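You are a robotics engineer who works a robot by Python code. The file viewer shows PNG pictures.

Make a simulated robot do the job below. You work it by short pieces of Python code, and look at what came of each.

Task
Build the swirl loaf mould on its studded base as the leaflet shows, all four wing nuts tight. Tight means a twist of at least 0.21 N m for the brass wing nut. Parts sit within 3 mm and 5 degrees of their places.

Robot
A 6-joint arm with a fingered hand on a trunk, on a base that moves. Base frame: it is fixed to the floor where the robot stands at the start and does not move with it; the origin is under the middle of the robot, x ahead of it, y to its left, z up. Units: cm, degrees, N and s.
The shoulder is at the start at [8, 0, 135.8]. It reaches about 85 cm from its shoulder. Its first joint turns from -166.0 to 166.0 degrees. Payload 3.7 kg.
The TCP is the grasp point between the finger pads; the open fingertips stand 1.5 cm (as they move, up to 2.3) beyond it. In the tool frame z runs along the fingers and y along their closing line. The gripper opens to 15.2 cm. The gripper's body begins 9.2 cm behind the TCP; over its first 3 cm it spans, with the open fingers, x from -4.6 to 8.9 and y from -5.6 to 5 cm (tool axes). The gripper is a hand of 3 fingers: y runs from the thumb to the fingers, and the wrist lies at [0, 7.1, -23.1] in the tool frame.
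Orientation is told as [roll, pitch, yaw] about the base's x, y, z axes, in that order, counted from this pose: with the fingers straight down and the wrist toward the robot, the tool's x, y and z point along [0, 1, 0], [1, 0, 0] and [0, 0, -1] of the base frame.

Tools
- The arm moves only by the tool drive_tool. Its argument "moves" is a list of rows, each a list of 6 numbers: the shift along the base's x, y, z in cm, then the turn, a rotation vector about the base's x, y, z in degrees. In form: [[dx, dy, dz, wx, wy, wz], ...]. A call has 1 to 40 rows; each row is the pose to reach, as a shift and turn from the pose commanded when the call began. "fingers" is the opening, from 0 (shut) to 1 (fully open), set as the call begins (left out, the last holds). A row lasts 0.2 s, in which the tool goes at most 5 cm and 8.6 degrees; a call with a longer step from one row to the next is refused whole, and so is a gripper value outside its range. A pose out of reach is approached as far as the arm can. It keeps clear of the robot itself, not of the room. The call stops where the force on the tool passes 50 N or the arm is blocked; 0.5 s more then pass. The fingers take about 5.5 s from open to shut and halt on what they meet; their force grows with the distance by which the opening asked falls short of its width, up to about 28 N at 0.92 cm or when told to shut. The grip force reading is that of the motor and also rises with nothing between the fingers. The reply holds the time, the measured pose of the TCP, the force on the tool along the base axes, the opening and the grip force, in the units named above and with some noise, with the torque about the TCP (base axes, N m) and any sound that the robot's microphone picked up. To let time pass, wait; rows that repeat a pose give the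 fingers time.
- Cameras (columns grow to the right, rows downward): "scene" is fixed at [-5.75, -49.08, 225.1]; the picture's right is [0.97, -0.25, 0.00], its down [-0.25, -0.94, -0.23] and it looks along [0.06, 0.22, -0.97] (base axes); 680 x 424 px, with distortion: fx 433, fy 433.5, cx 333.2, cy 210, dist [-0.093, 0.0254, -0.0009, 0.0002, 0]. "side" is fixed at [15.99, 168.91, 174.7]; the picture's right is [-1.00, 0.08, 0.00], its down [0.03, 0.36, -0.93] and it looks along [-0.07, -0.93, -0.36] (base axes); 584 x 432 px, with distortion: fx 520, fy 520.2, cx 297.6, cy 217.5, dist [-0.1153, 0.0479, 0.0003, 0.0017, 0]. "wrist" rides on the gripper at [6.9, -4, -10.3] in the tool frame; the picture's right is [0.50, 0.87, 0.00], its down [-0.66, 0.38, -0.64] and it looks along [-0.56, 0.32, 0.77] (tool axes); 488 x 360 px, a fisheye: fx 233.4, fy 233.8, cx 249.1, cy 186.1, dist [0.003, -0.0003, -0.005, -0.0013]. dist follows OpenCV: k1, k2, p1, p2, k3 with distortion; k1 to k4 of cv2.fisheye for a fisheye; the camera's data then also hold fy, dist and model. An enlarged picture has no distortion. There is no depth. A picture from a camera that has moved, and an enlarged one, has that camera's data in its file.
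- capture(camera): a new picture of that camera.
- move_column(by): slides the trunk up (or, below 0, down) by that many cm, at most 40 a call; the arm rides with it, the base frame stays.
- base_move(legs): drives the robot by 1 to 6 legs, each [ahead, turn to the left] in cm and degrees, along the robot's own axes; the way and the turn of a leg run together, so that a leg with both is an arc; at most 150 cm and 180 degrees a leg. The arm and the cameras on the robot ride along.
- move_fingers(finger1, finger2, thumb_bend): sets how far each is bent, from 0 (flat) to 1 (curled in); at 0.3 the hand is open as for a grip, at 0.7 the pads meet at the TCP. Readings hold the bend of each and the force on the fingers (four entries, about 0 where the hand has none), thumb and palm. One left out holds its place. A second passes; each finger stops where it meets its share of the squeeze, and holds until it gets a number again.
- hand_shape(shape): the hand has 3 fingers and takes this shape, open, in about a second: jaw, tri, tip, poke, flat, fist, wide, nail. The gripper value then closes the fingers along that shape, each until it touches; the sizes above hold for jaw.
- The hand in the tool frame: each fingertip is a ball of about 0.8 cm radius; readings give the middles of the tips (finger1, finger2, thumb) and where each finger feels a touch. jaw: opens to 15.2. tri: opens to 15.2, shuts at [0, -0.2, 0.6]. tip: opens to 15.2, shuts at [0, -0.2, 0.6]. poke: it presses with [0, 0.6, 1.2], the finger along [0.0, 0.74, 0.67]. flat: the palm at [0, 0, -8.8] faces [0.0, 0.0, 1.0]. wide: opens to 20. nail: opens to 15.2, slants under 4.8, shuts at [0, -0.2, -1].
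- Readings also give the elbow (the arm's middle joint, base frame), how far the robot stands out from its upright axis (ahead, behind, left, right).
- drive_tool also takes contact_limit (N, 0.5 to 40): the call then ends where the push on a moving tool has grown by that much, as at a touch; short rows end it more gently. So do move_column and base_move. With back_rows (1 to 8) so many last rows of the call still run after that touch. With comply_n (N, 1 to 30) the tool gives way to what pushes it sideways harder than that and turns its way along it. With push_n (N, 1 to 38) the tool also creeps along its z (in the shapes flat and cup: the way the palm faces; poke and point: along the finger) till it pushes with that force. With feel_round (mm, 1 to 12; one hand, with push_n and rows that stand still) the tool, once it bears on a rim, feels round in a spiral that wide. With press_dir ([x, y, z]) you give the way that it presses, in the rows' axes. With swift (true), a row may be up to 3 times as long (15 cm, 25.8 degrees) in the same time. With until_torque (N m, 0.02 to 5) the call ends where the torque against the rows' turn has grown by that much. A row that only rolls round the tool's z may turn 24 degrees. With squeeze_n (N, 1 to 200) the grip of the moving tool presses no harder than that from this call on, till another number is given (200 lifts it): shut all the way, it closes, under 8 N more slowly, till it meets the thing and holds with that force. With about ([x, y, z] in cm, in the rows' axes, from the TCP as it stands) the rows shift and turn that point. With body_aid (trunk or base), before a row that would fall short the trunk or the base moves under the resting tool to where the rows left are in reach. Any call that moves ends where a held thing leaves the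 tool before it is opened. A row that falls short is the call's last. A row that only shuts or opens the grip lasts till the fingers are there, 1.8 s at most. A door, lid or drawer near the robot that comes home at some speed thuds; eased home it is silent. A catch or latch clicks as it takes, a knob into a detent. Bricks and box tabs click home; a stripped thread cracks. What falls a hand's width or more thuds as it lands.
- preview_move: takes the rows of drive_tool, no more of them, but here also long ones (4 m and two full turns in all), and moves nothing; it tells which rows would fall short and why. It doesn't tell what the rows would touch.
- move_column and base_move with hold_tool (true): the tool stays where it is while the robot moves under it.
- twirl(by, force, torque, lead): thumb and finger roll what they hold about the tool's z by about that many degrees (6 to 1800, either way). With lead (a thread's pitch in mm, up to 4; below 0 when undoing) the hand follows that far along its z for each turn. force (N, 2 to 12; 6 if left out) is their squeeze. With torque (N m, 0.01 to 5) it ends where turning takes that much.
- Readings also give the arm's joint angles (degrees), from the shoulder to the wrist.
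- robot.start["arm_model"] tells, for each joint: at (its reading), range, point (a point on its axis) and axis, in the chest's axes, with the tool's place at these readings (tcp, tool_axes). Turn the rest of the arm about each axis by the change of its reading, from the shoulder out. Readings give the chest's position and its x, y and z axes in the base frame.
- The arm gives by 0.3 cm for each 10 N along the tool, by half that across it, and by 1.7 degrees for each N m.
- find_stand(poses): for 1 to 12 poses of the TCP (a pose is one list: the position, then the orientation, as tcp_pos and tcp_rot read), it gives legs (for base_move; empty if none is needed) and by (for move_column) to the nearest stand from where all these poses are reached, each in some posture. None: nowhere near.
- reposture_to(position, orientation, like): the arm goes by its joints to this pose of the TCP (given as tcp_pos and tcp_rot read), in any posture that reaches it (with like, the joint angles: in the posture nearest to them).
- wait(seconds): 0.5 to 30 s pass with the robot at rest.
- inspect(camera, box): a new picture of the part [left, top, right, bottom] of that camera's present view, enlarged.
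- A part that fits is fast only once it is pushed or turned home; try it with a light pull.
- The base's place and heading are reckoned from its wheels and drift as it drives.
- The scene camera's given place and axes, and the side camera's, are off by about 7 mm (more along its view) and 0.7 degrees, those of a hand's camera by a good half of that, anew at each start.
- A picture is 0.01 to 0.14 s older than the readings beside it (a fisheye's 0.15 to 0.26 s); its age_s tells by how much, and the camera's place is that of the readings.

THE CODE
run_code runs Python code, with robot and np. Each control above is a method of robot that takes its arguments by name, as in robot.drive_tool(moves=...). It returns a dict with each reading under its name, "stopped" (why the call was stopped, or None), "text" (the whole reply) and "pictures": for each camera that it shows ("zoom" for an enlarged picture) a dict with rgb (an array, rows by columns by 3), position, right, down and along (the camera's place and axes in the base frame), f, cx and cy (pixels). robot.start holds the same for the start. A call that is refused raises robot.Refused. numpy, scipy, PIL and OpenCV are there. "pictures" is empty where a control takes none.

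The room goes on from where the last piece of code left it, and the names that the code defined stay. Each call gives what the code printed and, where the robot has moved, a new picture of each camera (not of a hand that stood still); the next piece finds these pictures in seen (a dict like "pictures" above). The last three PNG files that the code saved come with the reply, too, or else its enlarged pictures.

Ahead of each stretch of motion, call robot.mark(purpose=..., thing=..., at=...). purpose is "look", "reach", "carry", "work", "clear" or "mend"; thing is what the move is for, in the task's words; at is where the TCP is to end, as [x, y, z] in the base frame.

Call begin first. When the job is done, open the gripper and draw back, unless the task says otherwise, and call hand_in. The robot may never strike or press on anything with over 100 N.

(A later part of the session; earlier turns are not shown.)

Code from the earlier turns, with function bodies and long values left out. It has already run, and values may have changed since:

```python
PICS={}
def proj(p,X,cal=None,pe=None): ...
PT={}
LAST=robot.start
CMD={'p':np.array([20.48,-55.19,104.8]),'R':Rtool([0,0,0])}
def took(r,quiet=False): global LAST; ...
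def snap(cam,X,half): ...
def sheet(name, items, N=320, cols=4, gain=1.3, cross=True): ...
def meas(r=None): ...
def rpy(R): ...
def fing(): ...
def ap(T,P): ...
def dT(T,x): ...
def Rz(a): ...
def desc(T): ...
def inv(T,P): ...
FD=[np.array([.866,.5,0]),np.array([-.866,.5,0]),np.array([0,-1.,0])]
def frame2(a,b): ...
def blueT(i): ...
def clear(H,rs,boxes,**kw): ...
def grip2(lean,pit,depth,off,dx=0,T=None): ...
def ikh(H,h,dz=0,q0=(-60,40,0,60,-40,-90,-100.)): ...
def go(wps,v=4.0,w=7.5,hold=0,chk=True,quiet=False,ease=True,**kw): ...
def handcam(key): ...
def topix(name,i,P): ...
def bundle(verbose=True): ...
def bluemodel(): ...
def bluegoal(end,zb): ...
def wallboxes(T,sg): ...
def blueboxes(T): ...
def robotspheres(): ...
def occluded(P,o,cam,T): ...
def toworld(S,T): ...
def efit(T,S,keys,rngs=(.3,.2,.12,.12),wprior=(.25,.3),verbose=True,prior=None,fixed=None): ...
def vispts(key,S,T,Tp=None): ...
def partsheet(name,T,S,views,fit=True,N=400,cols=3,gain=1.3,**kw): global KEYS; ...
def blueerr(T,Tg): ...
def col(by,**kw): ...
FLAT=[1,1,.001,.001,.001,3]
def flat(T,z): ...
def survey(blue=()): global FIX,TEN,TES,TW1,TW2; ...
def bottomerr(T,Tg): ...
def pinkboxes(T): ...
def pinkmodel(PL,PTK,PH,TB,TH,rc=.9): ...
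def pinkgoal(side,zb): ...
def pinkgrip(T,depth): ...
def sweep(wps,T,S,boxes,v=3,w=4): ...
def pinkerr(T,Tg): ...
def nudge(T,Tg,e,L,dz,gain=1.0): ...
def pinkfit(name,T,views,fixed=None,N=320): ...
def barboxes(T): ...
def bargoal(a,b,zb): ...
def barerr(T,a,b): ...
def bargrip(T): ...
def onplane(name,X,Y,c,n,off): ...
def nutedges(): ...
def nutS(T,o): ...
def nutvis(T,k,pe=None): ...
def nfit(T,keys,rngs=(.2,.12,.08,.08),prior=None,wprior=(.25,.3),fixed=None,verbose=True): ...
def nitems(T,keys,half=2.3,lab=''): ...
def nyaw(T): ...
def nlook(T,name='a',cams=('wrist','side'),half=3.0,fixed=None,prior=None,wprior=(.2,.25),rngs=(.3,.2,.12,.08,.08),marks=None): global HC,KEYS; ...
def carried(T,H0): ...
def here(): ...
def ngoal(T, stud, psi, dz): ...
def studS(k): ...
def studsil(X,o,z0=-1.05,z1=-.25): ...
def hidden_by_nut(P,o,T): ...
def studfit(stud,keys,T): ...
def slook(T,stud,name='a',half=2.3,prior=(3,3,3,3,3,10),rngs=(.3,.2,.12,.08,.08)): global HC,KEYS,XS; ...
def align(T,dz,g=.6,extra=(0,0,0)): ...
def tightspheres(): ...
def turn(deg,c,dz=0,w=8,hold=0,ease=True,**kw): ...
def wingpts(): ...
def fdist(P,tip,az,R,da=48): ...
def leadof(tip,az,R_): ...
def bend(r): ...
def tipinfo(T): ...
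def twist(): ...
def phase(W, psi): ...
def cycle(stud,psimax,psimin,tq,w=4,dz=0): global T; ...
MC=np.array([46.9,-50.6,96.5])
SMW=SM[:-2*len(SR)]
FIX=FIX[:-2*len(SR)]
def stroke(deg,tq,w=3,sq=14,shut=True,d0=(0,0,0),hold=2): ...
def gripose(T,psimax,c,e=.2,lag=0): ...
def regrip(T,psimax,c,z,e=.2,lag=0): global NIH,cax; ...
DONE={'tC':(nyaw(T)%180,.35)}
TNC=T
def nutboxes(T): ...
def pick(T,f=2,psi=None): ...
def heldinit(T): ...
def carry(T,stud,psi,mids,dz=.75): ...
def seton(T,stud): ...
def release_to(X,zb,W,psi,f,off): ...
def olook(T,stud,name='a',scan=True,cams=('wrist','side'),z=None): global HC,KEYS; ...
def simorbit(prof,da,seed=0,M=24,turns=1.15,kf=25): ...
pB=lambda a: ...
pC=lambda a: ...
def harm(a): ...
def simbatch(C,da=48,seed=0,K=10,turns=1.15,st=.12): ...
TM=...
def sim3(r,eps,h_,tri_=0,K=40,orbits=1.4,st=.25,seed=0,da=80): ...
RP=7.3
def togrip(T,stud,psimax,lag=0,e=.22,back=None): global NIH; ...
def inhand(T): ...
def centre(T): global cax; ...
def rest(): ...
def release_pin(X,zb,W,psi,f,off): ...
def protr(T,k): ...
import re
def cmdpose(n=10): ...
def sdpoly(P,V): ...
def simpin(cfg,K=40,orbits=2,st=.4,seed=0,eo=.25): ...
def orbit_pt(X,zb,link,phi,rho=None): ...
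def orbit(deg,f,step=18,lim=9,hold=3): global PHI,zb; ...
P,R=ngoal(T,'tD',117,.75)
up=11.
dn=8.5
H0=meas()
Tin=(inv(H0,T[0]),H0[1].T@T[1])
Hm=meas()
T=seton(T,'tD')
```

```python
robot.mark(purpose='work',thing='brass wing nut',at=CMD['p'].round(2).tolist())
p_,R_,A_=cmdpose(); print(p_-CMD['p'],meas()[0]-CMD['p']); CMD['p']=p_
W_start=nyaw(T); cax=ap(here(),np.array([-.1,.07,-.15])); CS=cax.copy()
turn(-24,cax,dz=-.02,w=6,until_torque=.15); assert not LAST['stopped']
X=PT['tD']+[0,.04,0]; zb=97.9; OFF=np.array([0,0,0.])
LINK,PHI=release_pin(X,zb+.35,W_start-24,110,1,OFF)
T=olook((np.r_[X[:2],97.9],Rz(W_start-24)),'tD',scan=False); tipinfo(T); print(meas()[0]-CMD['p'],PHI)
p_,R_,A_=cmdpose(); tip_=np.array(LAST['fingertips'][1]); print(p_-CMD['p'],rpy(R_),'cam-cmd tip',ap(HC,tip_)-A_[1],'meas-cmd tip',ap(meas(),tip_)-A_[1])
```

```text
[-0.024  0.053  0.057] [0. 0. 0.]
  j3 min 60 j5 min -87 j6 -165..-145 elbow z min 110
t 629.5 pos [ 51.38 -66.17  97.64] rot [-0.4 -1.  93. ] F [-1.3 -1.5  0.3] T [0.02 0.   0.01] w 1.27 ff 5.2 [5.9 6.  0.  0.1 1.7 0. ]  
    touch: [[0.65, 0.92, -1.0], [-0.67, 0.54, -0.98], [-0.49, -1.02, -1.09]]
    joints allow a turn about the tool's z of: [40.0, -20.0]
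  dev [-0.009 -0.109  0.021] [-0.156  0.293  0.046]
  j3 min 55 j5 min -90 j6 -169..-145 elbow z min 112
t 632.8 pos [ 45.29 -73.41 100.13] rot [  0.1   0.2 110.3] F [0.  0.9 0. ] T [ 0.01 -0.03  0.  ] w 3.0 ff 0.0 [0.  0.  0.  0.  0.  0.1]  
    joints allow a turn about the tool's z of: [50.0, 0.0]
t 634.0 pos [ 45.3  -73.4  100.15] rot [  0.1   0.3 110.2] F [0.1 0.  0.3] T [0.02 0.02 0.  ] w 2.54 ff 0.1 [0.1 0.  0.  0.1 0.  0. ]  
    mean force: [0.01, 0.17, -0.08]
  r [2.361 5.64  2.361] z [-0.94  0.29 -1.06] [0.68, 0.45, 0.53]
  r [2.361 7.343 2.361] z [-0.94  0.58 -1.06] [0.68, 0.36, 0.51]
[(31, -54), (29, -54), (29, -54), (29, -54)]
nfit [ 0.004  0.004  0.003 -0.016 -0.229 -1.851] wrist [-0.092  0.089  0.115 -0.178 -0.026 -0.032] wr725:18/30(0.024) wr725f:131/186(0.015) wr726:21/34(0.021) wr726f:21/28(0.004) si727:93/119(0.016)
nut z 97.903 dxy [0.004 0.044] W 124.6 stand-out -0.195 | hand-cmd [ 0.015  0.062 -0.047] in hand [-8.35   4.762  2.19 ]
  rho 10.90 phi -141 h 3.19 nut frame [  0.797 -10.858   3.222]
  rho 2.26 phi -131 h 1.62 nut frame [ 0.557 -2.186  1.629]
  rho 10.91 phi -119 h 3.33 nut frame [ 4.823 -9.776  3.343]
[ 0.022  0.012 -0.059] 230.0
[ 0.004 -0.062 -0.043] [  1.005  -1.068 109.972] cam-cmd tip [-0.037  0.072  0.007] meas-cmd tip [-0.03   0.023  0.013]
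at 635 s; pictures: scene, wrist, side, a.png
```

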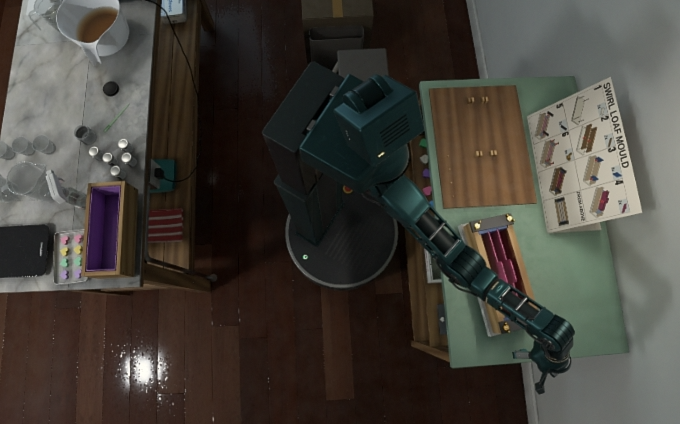

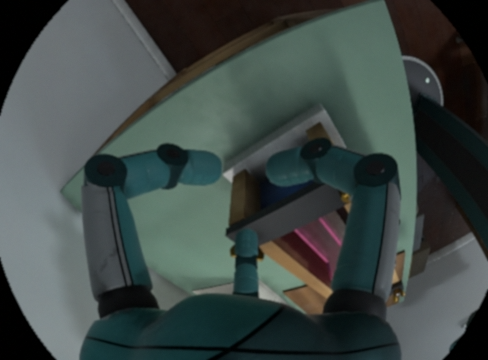

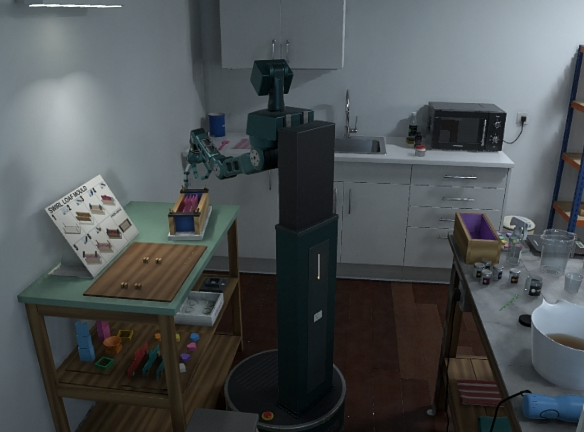

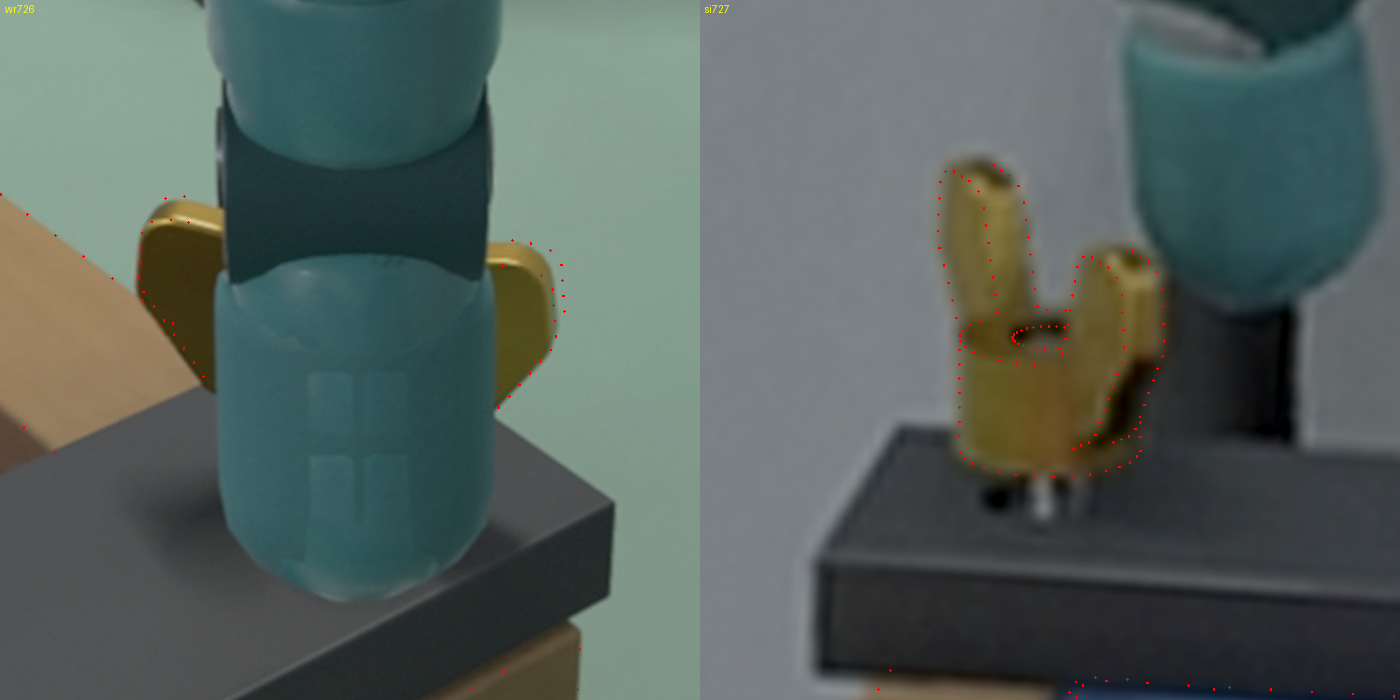

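```python
EA=0.; RT=7.5; RHO=1.68; HP=1.1; zb=97.9; OFF=np.array([.02,.04,-.06])
print(orbit(540,1,step=15,lim=9,hold=0)); fing(); print(LAST['force'])
T=olook((np.r_[X[:2],97.8],Rz(PHI-25)),'tD'); tipinfo(T)
```

```text
j3 min 49 j5 min -85 j6 -169..-166 elbow z min 111
t 641.4 pos [ 44.63 -71.64  99.33] rot [  0.5   0.  111. ] F [-0.1  3.2 -1.4] T [-0.04  0.02  0.23] w 2.54 ff 0.9 [0.  3.2 0.1 0.  0.1 0. ] STOP stopped in row 30: the force on the tool changed by as much as was asked; the commanded pose now lies on the row's line, as far along as the tool got
    touch: [-, [-8.54, 4.29, 0.19], -]
    joints allow a turn about the tool's z of: [60.0, 0.0]
    stopped in row 30: the force on the tool changed by as much as was asked; the commanded pose now lies on the row's line, as far along as the tool got
  went 405, phi 185 az 225 zb 97.79 dev [ 0.024  0.293 -0.159]
stopped in row 30: the force on the tool changed by as much as was asked; the commanded pose now lies on the row's line, as far along as the tool got
  r [2.361 8.909 2.361] z [-0.94  0.22 -1.06] [0.68, 0.26, 0.5]
[-0.1, 3.2, -1.4]
[(126, 111), (126, 110), (125, 110), (124, 110)]
nfit [-0.062 -0.01   0.043  0.118 -0.221 -1.356] wrist [-0.27  -0.076 -0.067  0.124 -0.008 -0.082] wr728:110/131(0.019) wr728f:153/191(0.010) wr729:126/134(0.013) wr729f:14/19(0.007) si730:3/6(0.031)
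nut z 97.843 dxy [-0.062  0.03 ] W 109.4 stand-out -0.035 | hand-cmd [-0.27   0.265 -0.24 ] in hand [-8.627  2.748  1.374]
  rho 10.70 phi -151 h 2.40 nut frame [-1.754 10.544  2.451]
  rho 2.04 phi 139 h 1.17 nut frame [1.774 0.997 1.172]
  rho 9.96 phi -128 h 2.49 nut frame [-5.331  8.401  2.534]
at 641 s; pictures: scene, wrist, side, a.png
```

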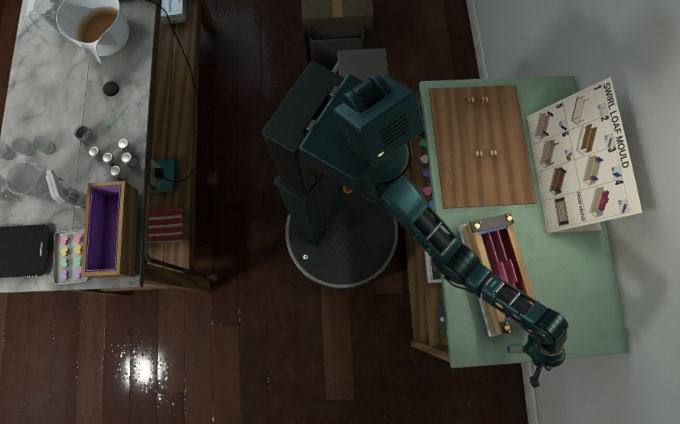

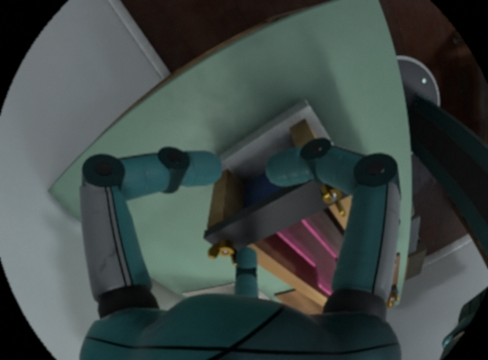

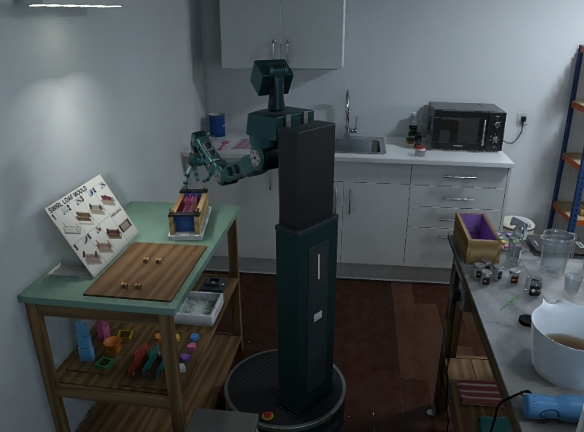

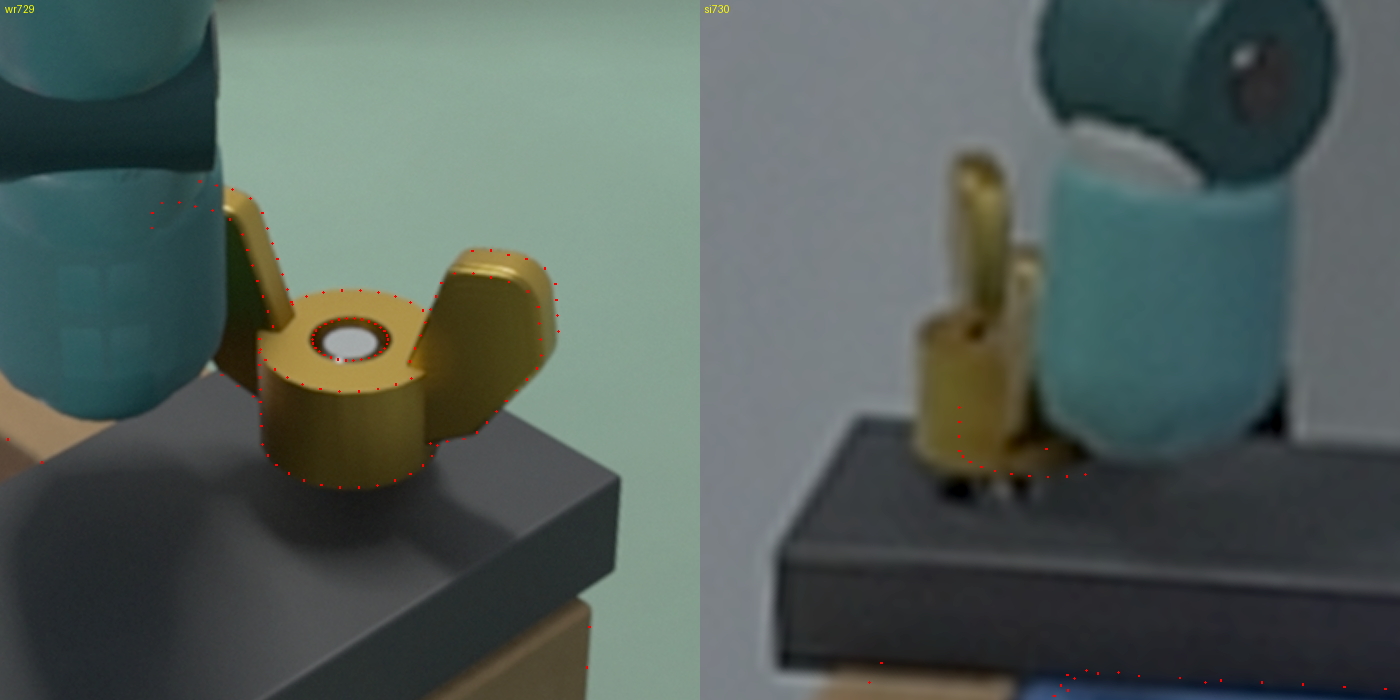

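```python
print(desc(TM))
TM=partsheet('b',(MC+[.12,0,0],Rz(.5)),SMW,[('scene',PT['tA']-MC,5),('scene',PT['tB']-MC,5),('scene',PT['tC']-MC+[0,2,-2],6),('side',PT['tA']-MC-[0,0,4],6),('side',PT['tB']-MC-[0,0,4],6),('side',PT['tC']-MC+[3,0,-2],6)],rngs=(.5,.3,.2,.12,.1),prior=FLAT,N=450)
def nutsurvey(Ws,name='a',d0=None):
    out={}; it=[]
    for s_,w_ in Ws.items():
        T0=(np.r_[PT[s_][:2]+(d0[s_] if d0 else 0),97.48],Rz(w_)); ks=[snap(c,ap(T0,(0,0,.8)),2.5) for c in('scene','side')]
        T1=nfit(T0,ks,prior=[.5,.5,.05,.01,.01,10],rngs=(.3,.2,.12,.1,.08)); out[s_]=T1; it+=nitems(T1,ks,2.4); print(s_,T1[0]-PT[s_],'W %.1f'%(nyaw(T1)%180))
    sheet(name,it[0::2]+it[1::2],N=380,cols=len(Ws),cross=False); return out
NS=nutsurvey({'tA':42,'tB':126,'tC':89},d0={s_:(ap(TM,PT[s_]-MC)-PT[s_])[:2] for s_ in('tA','tB','tC')})
```

```text
pos [ 46.932 -50.625  96.5  ] roll 0.00 pitch -0.00 yaw -0.04
efit [ 0.123  0.014 -0.     0.    -0.     0.046] wrist [0. 0. 0. 0. 0. 0.] sc731:157/290(0.035) sc732:128/250(0.039) sc733:6/16(0.041) si734:367/615(0.032) si735:349/609(0.035) si736:349/560(0.031)
pos [ 47.143 -50.586  96.5  ] roll 0.00 pitch -0.00 yaw 0.55
nfit [-0.083 -0.033  0.022 -0.001  0.     1.638] wrist [0. 0. 0. 0. 0. 0.] sc737:107/148(0.020) si738:112/137(0.014)
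tA [ 0.012 -0.063 -1.147] W 43.6
nfit [-0.053 -0.049  0.011 -0.     0.     0.919] wrist [0. 0. 0. 0. 0. 0.] sc739:89/147(0.025) si740:89/128(0.018)
tB [ 0.045  0.02  -1.158] W 126.9
nfit [-0.155 -0.033  0.039 -0.    -0.     4.416] wrist [0. 0. 0. 0. 0. 0.] sc741:98/148(0.023) si742:85/108(0.015)
tC [ 0.232 -0.073 -1.13 ] W 93.4
at 641 s; pictures: b.png, a.png
```

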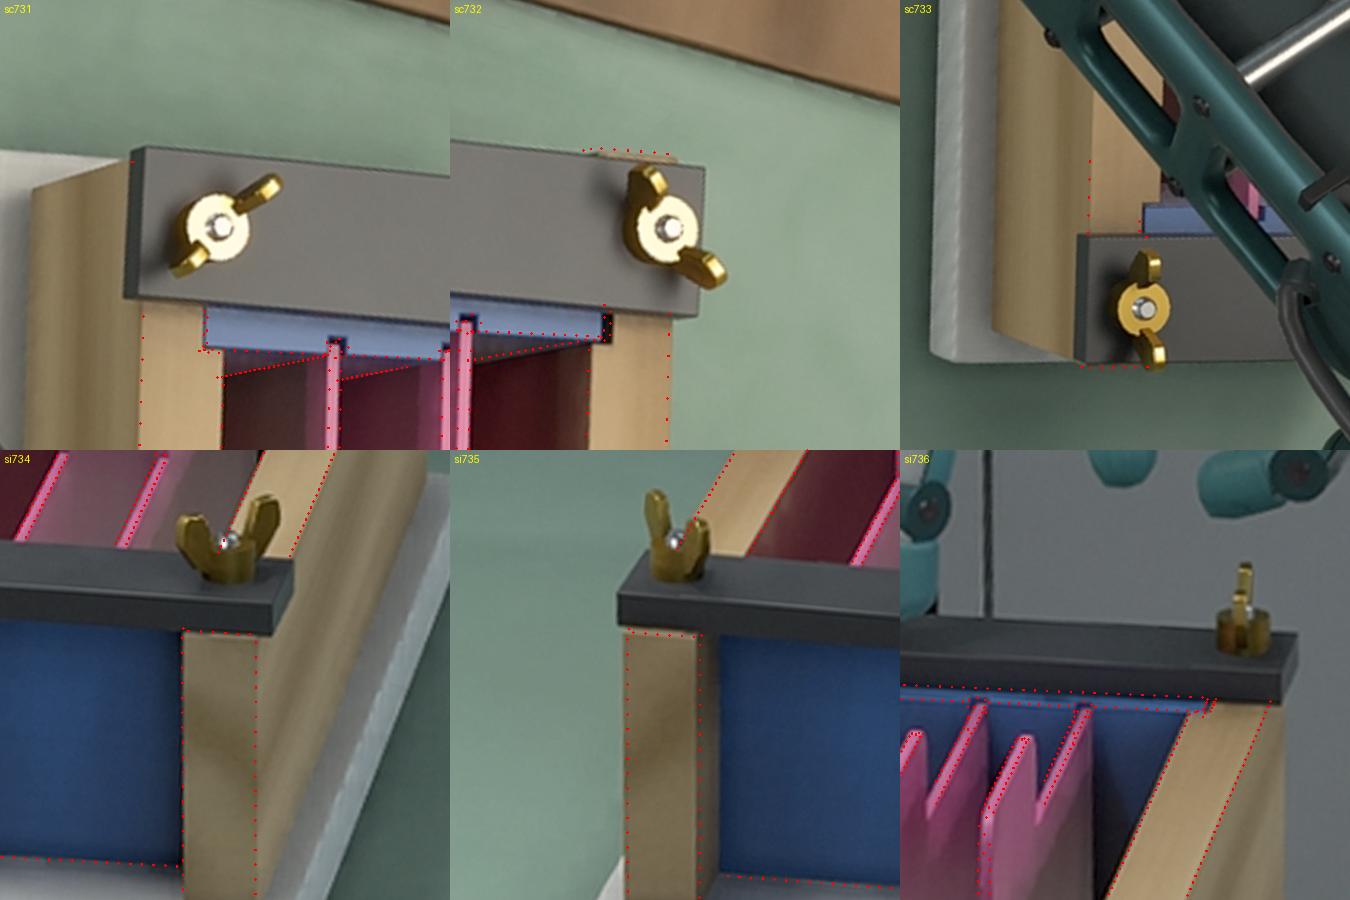

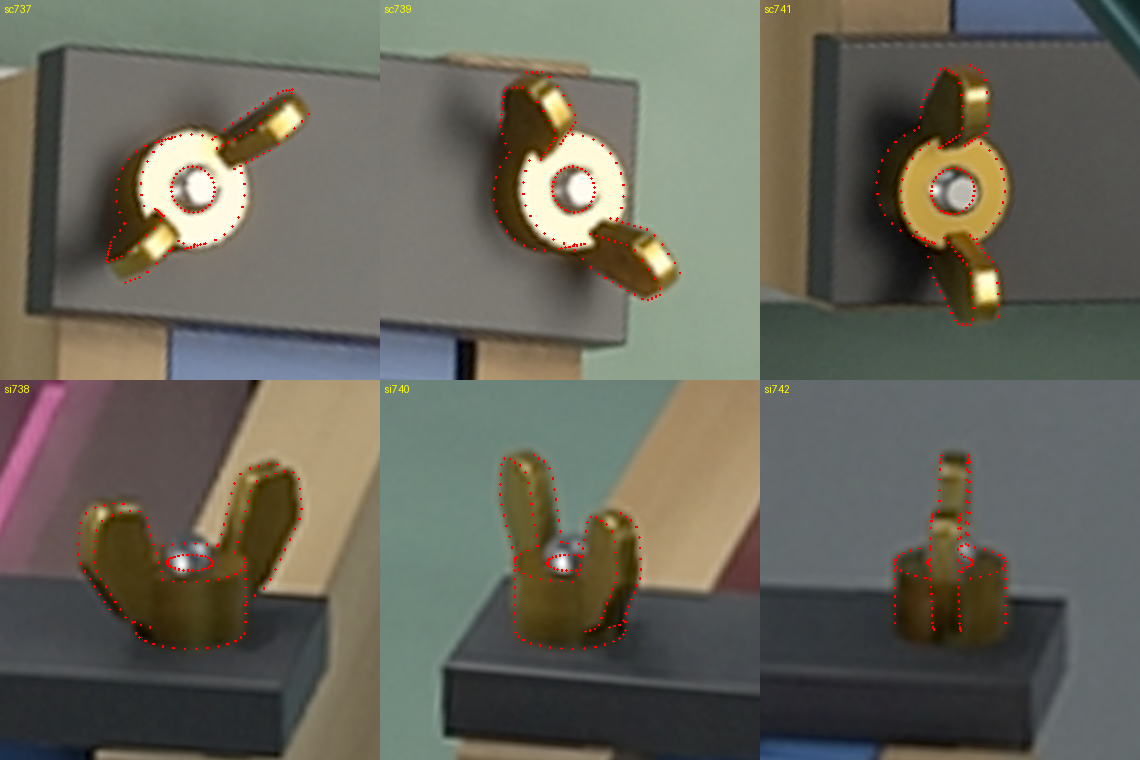

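```python
print(nyaw(TNC),DONE['tC'])
cC=np.r_[PT['tC'][:2],98.3]; ks=[]
for k_,p_ in PICS.items():
    m=re.match(r'(sc|si)(\d+)$',k_)
    if m and int(m.group(2))>380:
        uv=proj(p_,cC); H_,W_=p_['rgb'].shape[:2]
        if 20<uv[0]<W_-20 and 20<uv[1]<H_-20: ks.append(k_)
print([(k_,PICS[k_].get('when')) for k_ in ks])
sel=[k_ for k_ in ks if k_[:2]=='si'][-22::2][-10:]+[k_ for k_ in ks if k_[:2]=='sc'][-5:]
sheet('a',[(str(PICS[k_].get('when')),k_,cC,2.2) for k_ in sel],N=270,cols=5)
```

```text
88.9937246625137 (88.9937246625137, 0.35)
[('sc381', 'P226.20'), ('si382', 'P226.20'), ('si396', 'P227.30'), ('si397', 'P227.30'), ('si398', 'P227.30'), ('si401', 'P227.30'), ('si402', 'P227.30'), ('sc404', 'P227.30'), ('si437', 'P256.90'), ('si440', 'P256.90'), ('si443', 'P258.40'), ('si446', 'P258.40'), ('si449', 'P259.80'), ('si452', 'P260.90'), ('si455', 'P264.60'), ('si458', 'P272.00'), ('si459', 'P272.00'), ('si462', 'P273.60'), ('si465', 'P278.70'), ('si468', 'P281.10'), ('si471', 'P287.10'), ('si474', 'P298.60'), ('si477', 'P300.60'), ('si478', 'P300.60'), ('si480', 'P300.60'), ('si484', 'P303.00'), ('si487', 'P304.90'), ('si490', 'P310.40'), ('si493', 'P321.10'), ('si496', 'P321.10'), ('si497', 'P321.10'), ('si500', 'P330.50'), ('si503', 'P341.80'), ('si506', 'P346.40'), ('si509', 'P353.70'), ('sc512', 'P353.70'), ('si513', 'P353.70'), ('si514', 'P353.70'), ('si515', 'P353.70'), ('si518', 'P353.70'), ('si521', 'P366.90'), ('si524', 'P366.90'), ('si527', 'P371.10'), ('si530', 'P378.70'), ('si533', 'P378.70'), ('si536', 'P381.10'), ('si539', 'P383.50'), ('si550', 'P401.60'), ('si554', 'P403.10'), ('si557', 'P404.40'), ('si560', 'P405.90'), ('si563', 'P411.50'), ('si566', 'P415.80'), ('sc568', 'P415.80'), ('sc569', 'P415.80'), ('si570', 'P415.80'), ('si571', 'P415.80'),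 ('si572', 'P415.80'), ('si575', 'P425.70'), ('si578', 'P440.40'), ('sc580', 'P441.70'), ('sc581', 'P441.70'), ('si582', 'P441.70'), ('si583', 'P441.70'), ('si584', 'P441.70'), ('si586', 'P441.70'), ('sc587', 'P441.70'), ('si588', 'P441.70'), ('si591', 'P446.10'), ('si594', 'P456.90'), ('si595', 'P456.90'), ('si598', 'P462.20'), ('si601', 'P467.60'), ('si604', 'P469.70'), ('si607', 'P478.20'), ('si610', 'P481.90'), ('si613', 'P490.50'), ('si616', 'P496.70'), ('si633', 'P512.70'), ('si637', 'P513.80'), ('si640', 'P515.30'), ('si643', 'P522.10'), ('si646', 'P522.10'), ('si649', 'P527.90'), ('si651', 'P527.90'), ('si654', 'P529.20'), ('si657', 'P535.30'), ('si660', 'P544.60'), ('si663', 'P546.60'), ('si666', 'P551.10'), ('si669', 'P551.10'), ('si672', 'P555.10'), ('si675', 'P555.10'), ('si678', 'P562.70'), ('si681', 'P569.50'), ('si684', 'P572.70'), ('si687', 'P575.90'), ('si690', 'P578.00'), ('si693', 'P588.10'), ('si696', 'P593.10'), ('si699', 'P601.70'), ('si718', 'P626.20'), ('si721', 'P626.20'), ('si724', 'P628.00'), ('si727', 'P634.80'), ('si730', 'P641.40'), ('sc733', 'P641.40'), ('si734', 'P641.40'), ('si735', 'P641.40'), ('si736', 'P641.40'), ('si738', 'P641.40'), ('si740', 'P641.40'), ('sc741', 'P641.40'), ('si742', 'P641.40')]
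at 641 s; pictures: a.png
```

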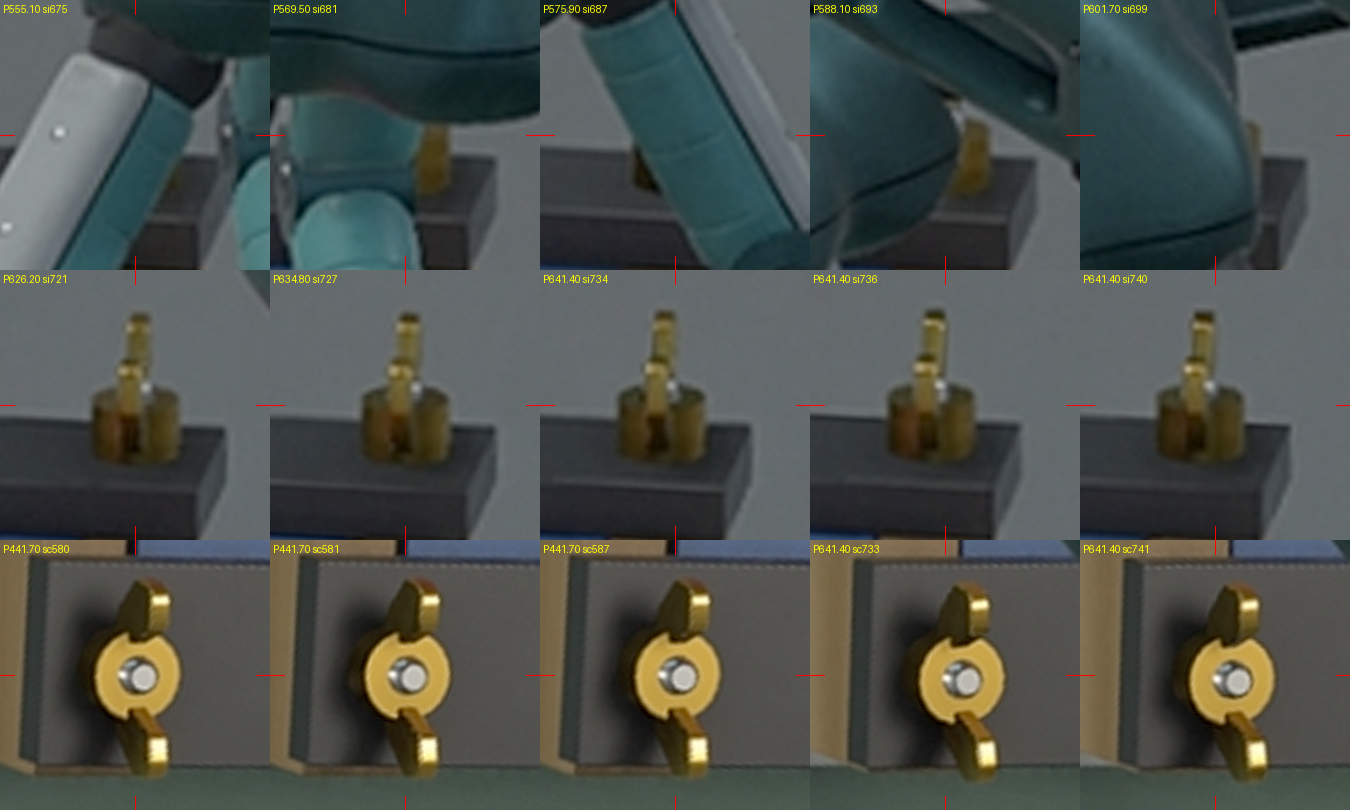

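```python
for kk in(['si539'],['si550'],['si563'],['sc568'],['sc569'],['si570'],['sc580'],['sc581'],['si583'],['si601'],['si616'],['si718'],['si721'],['si724'],['si727'],['si734'],['si740'],['sc733'],['sc741']):
    d_=[.23,-.06] if PICS[kk[0]]['when']=='P641.40' else [0,0]
    try:
        T1=nfit((np.r_[PT['tC'][:2]+d_,97.52],Rz(91)),kk,prior=[.1,.1,.03,.01,.01,10],rngs=(.2,.12,.1,.08),verbose=False); print(kk,PICS[kk[0]]['when'],(T1[0]-PT['tC']).round(2),'W %.1f'%nyaw(T1),int(nfit.score))
    except Exception as e: print(kk,e)
sheet('a',[(PICS[k_]['when'],k_,cC+([.23,-.06,0] if PICS[k_]['when']=='P641.40' else 0),1.8) for k_ in('si539','si563','si583','si601','si616','si721','si740','sc568','sc580','sc741')],N=280,cols=5)
```

```text
['si539'] P383.50 [ 0.01 -0.05 -1.11] W 91.4 28
['si550'] P401.60 [ 0.01 -0.   -1.13] W 89.2 81
['si563'] P411.50 [ 0.01  0.01 -1.13] W 89.9 70
['sc568'] P415.80 [-0.01 -0.01 -1.13] W 89.8 103
['sc569'] P415.80 [-0.01  0.   -1.13] W 89.9 110
['si570'] P415.80 [-0.02  0.01 -1.13] W 89.6 75
['sc580'] P441.70 [-0.01 -0.01 -1.13] W 89.8 106
['sc581'] P441.70 [-0.01  0.   -1.13] W 89.9 110
['si583'] P441.70 [ 0.01  0.01 -1.13] W 89.3 70
['si601'] P467.60 [ 0.01  0.01 -1.13] W 90.6 74
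['si616'] P496.70 [ 0.01  0.05 -1.14] W 92.4 67
['si718'] P626.20 [ 0.    0.02 -1.13] W 92.7 67
['si721'] P626.20 [ 0.    0.03 -1.13] W 92.6 70
['si724'] P628.00 [ 0.01  0.01 -1.13] W 93.0 73
['si727'] P634.80 [-0.    0.02 -1.13] W 92.5 72
['si734'] P641.40 [ 0.23 -0.03 -1.13] W 93.4 80
['si740'] P641.40 [ 0.26 -0.04 -1.13] W 93.0 76
['sc733'] P641.40 [ 0.23 -0.07 -1.13] W 93.3 100
['sc741'] P641.40 [ 0.24 -0.07 -1.13] W 93.8 110
at 641 s; pictures: a.png
```

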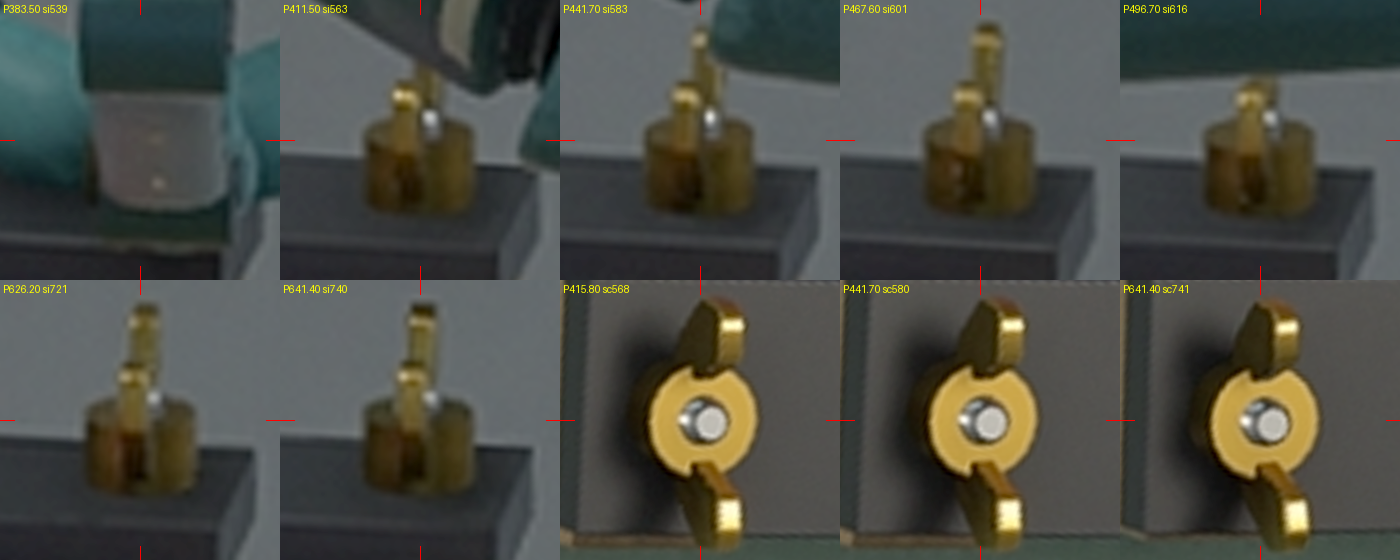

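```python
PT0={k_:PT[k_].copy() for k_ in('tA','tB','tC','tD')}; FIX0=FIX.copy()
def movemould(ang,piv):
    global FIX
    Tm=(piv-Rz(ang)@piv,Rz(ang)); FIX=toworld(FIX0,Tm)
    for k_ in PT0: PT[k_]=ap(Tm,PT0[k_])
movemould(.47,np.r_[46.5,-35.,0]); print({k_:(PT[k_]-PT0[k_]).round(2) for k_ in PT0})
X=PT['tD']+[0,.02,0]
robot.mark(purpose='mend',thing='brass wing nut',at=(CMD['p']+[.3,0,.15]).round(2).tolist())
go([(CMD['p']+[-.1,-.35,.12],None)],squeeze_n=28); took(robot.move_fingers(finger2=bend(RP))); fing()
T=olook((np.r_[X[:2],97.83],Rz(110)),'tD',scan=False); tipinfo(T)
p_,R_,A_=cmdpose(); tip_=np.array(LAST['fingertips'][1]); print(p_-CMD['p'],rpy(R_),rpy(CMD['R']),'cam-cmd tip',ap(HC,tip_)-A_[1],'meas-cmd tip',ap(meas(),tip_)-A_[1],'mine-cmd',ap(here(),tip_)-A_[1])
```

```text
{'tA': array([ 0.  , -0.03, -0.  ]), 'tB': array([ 0.  ,  0.05, -0.  ]), 'tC': array([ 0.25, -0.04, -0.  ]), 'tD': array([ 0.26,  0.04, -0.  ])}
  j3 min 59 j5 min -83 j6 -169..-169 elbow z min 113
t 642.0 pos [ 44.47 -71.9   99.34] rot [  0.8   0.  111.3] F [-2.9  9.8 -4. ] T [-0.29  0.28  0.81] w 2.54 ff 5.3 [ 0.1 10.4  0.   0.1  0.   0. ]  
    touch: [-, [-8.71, 4.49, 0.13], -]
    joints allow a turn about the tool's z of: [60.0, 0.0]
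  dev [-0.089  0.41  -0.285] [-1.011 -0.433  1.524]
t 643.4 pos [ 44.62 -72.23  99.58] rot [  0.3   0.2 110.1] F [0.4 0.7 0.4] T [ 0.    0.01 -0.02] w 2.58 ff 0.1 [0.1 0.  0.  0.  0.  0. ]  
    mean force: [-1.46, 3.67, -0.66]
  r [2.361 6.967 2.361] z [-0.94  0.74 -1.06] [0.68, 0.37, 0.5]
[(64, 141), (63, 107), (62, 97), (62, 107)]
nfit [-0.025 -0.003  0.029  0.19   0.043  9.654] wrist [-0.014  0.046  0.162 -0.178  0.005  0.171] wr743:48/68(0.018) wr743f:134/178(0.013) wr744:65/70(0.009) wr744f:13/15(0.011) si745:52/98(0.028)
nut z 97.859 dxy [-0.025  0.037] W 151.0 stand-out -0.05 | hand-cmd [0.004 0.037 0.134] in hand [-8.918  3.409  1.863]
  rho 11.10 phi -149 h 2.86 nut frame [5.518 9.63  2.87 ]
  rho 2.89 phi -161 h 1.13 nut frame [1.953 2.124 1.135]
  rho 10.55 phi -127 h 2.99 nut frame [ 1.431 10.448  3.015]
[ 0.01   0.018 -0.001] [  0.737  -1.443 109.824] [  0.815  -1.115 109.752] cam-cmd tip [-0.078 -0.02   0.093] meas-cmd tip [ 0.065 -0.006 -0.062] mine-cmd [-0.049 -0.08  -0.013]
at 643 s; pictures: scene, wrist, side, a.png
```

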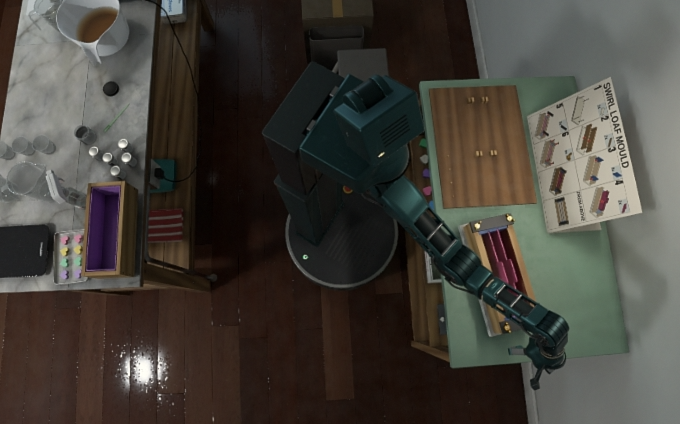

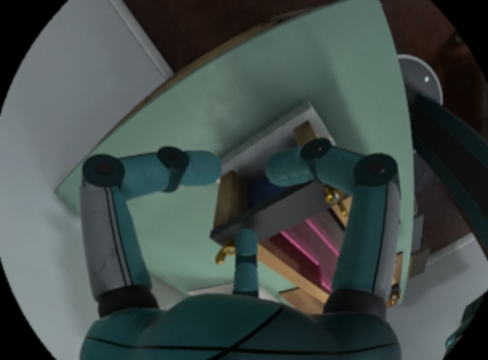

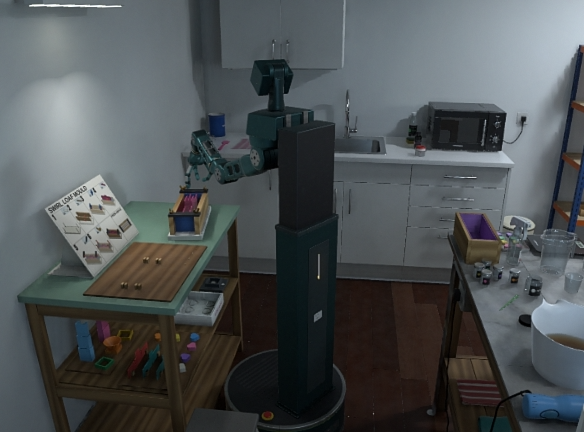

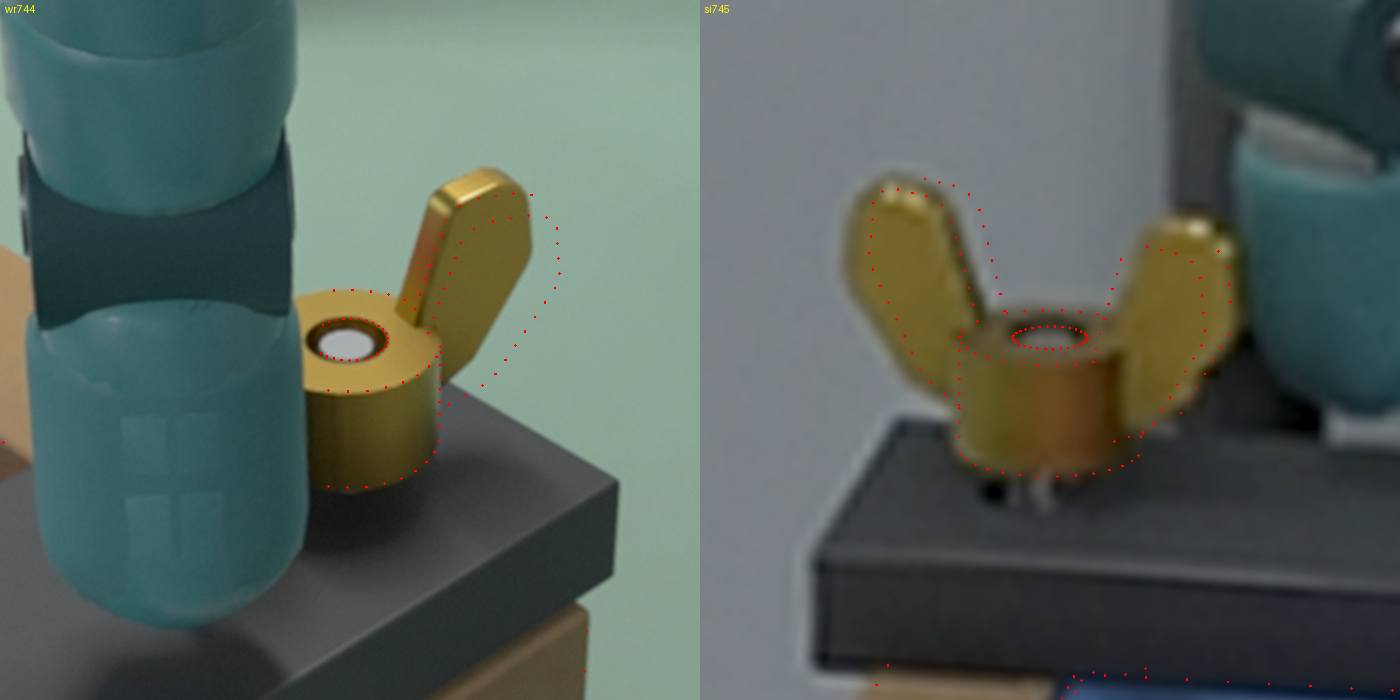

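```python
CMD['p'],CMD['R']=p_,R_; LINK=50.; RT=7.38; RHO=1.68; HP=1.12; zb=97.85; OFF=np.array([0,0,0.]); PHI=222.
robot.mark(purpose='work',thing='brass wing nut',at=CMD['p'].round(2).tolist())
P=orbit_pt(X,zb,LINK,PHI,1.8)-CMD['R']@(FD[1]*7.2+[0,0,.6])-OFF
go([(P,None)],v=.5,contact_limit=6); assert not LAST['stopped']
print(orbit(532,1,step=15,lim=7.5,hold=2)); fing(); print(LAST.get('mean force'))
T=olook((np.r_[X[:2],97.72],Rz(PHI-25)),'tD'); tipinfo(T)
```

```text
j3 min 54 j5 min -82 j6 -169..-168 elbow z min 113
t 644.5 pos [ 45.7  -72.65  99.58] rot [  0.3   0.2 110. ] F [ 0.5  0.8 -0.5] T [0.   0.01 0.  ] w 2.58 ff 0.1 [0.  0.1 0.  0.  0.  0.1]  
    joints allow a turn about the tool's z of: [50.0, 0.0]
  dev [-0.085  0.055  0.016] [-1.364 -1.021  0.157]
  j3 min 44 j5 min -85 j6 -169..-165 elbow z min 112
t 652.1 pos [ 46.78 -69.94  99.39] rot [  0.3  -0.2 110.8] F [-2.4  1.6  0.5] T [0.02 0.01 0.14] w 2.58 ff 1.1 [0.  2.8 0.1 0.  0.  0. ] STOP stopped in row 35: the force on the tool changed by as much as was asked; the commanded pose now lies on the row's line, as far along as the tool got
    touch: [-, [-5.72, 2.49, 0.64], -]
    joints allow a turn about the tool's z of: [60.0, 0.0]
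    stopped in row 35: the force on the tool changed by as much as was asked; the commanded pose now lies on the row's line, as far along as the tool got
  went 488, phi 94 az 316 zb 97.71 dev [-0.042  0.008 -0.027]
stopped in row 35: the force on the tool changed by as much as was asked; the commanded pose now lies on the row's line, as far along as the tool got
  r [2.361 6.084 2.361] z [-0.94  0.95 -1.06] [0.68, 0.42, 0.51]
None
[(82, 70), (82, 70), (74, 52), (74, 55)]
nfit [-0.063 -0.011  0.035 -0.16  -0.123  0.199] wrist [-0.153 -0.118 -0.075 -0.062  0.036  0.276] wr746:69/100(0.018) wr746f:147/207(0.017) wr747:91/107(0.011) wr747f:18/23(0.009) si748:10/12(0.012)
nut z 97.755 dxy [-0.063  0.029] W 70.1 stand-out 0.05 | hand-cmd [-0.074 -0.032 -0.052] in hand [-5.987  1.873  1.595]
  rho 7.99 phi -155 h 2.57 nut frame [-5.682  5.611  2.578]
  rho 1.29 phi 143 h 0.65 nut frame [0.385 1.227 0.651]
  rho 7.27 phi -123 h 2.69 nut frame [-7.078  1.682  2.678]
at 652 s; pictures: scene, wrist, side, a.png
```

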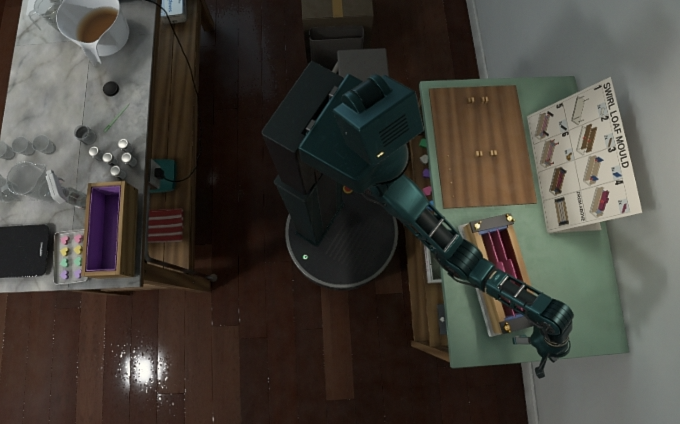

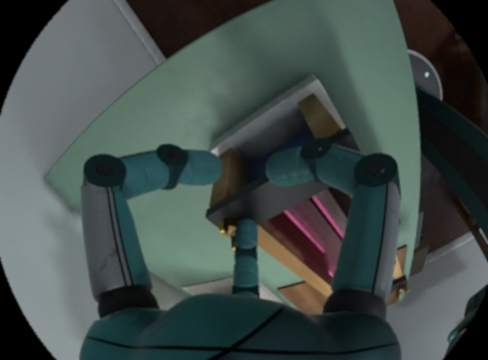

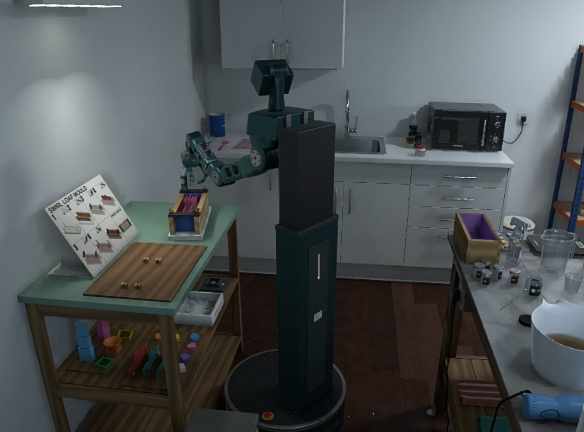

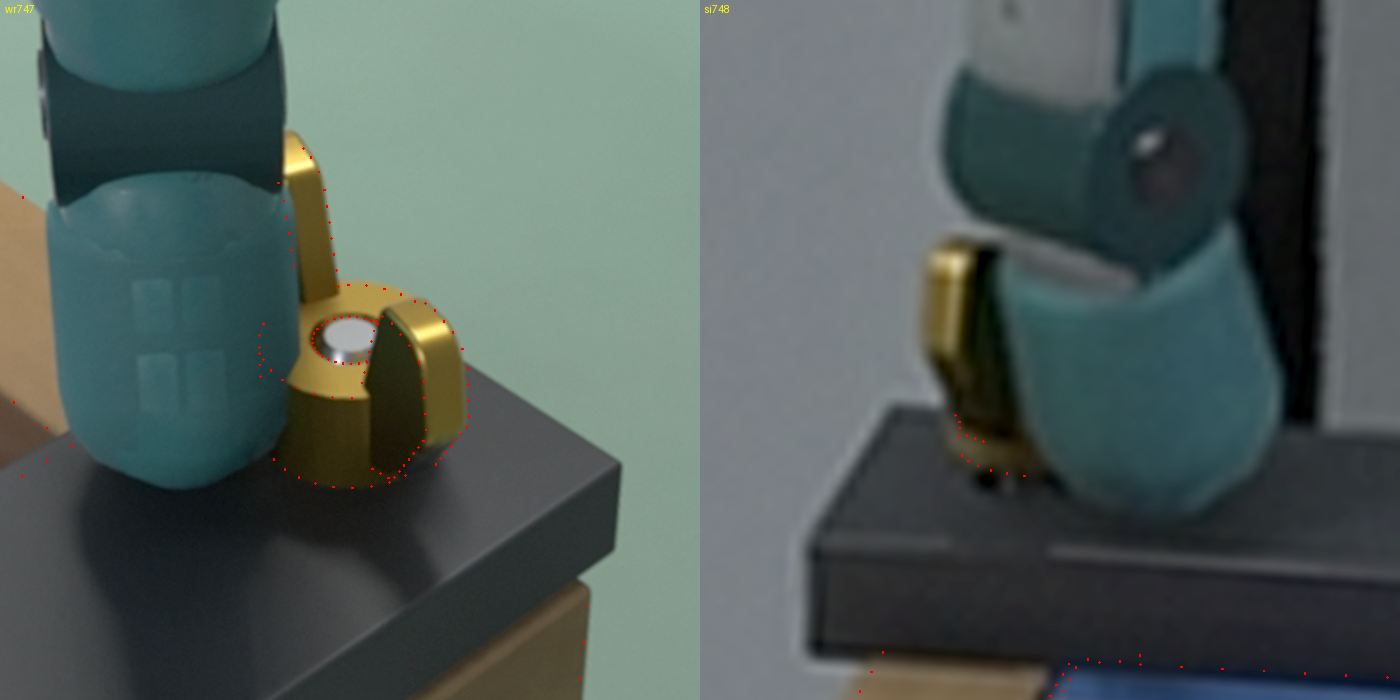

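```python
took(robot.move_fingers(finger2=bend(RP))); fing()
T=olook((np.r_[X[:2],97.74],Rz(50)),'tD'); tipinfo(T); print(meas()[0]-CMD['p'])
```

```text
t 653.4 pos [ 46.98 -69.79  99.3 ] rot [  0.3   0.  110.2] F [-0.1  2.2 -0.8] T [-0.03  0.06  0.09] w 2.56 ff 0.8 [0.1 2.  0.  0.  0.1 0. ]  
    mean force: [-1.17, 0.76, -0.19]
    touch: [-, [-6.78, 3.21, 0.36], -]
  r [2.361 7.708 2.361] z [-0.94  0.66 -1.06] [0.68, 0.34, 0.5]
[(122, 66), (121, 66), (120, 66), (118, 66)]
nfit [-0.02   0.014 -0.029 -0.033  0.048  0.532] wrist [-0.09  -0.042  0.083 -0.083  0.05   0.137] wr749:68/122(0.025) wr749f:138/199(0.017) wr750:115/133(0.013) wr750f:20/23(0.009) si751:35/42(0.019)
nut z 97.711 dxy [-0.02   0.054] W 66.1 stand-out 0.065 | hand-cmd [ 0.106  0.023 -0.006] in hand [-5.828  1.961  1.681]
  rho 7.83 phi -154 h 2.67 nut frame [-5.953  5.096  2.658]
  rho 2.09 phi 87 h 1.02 nut frame [1.957 0.743 1.019]
  rho 7.19 phi -123 h 2.77 nut frame [-7.114  1.092  2.766]
[ 0.083  0.133 -0.06 ]
at 653 s; pictures: scene, wrist, side, a.png
```

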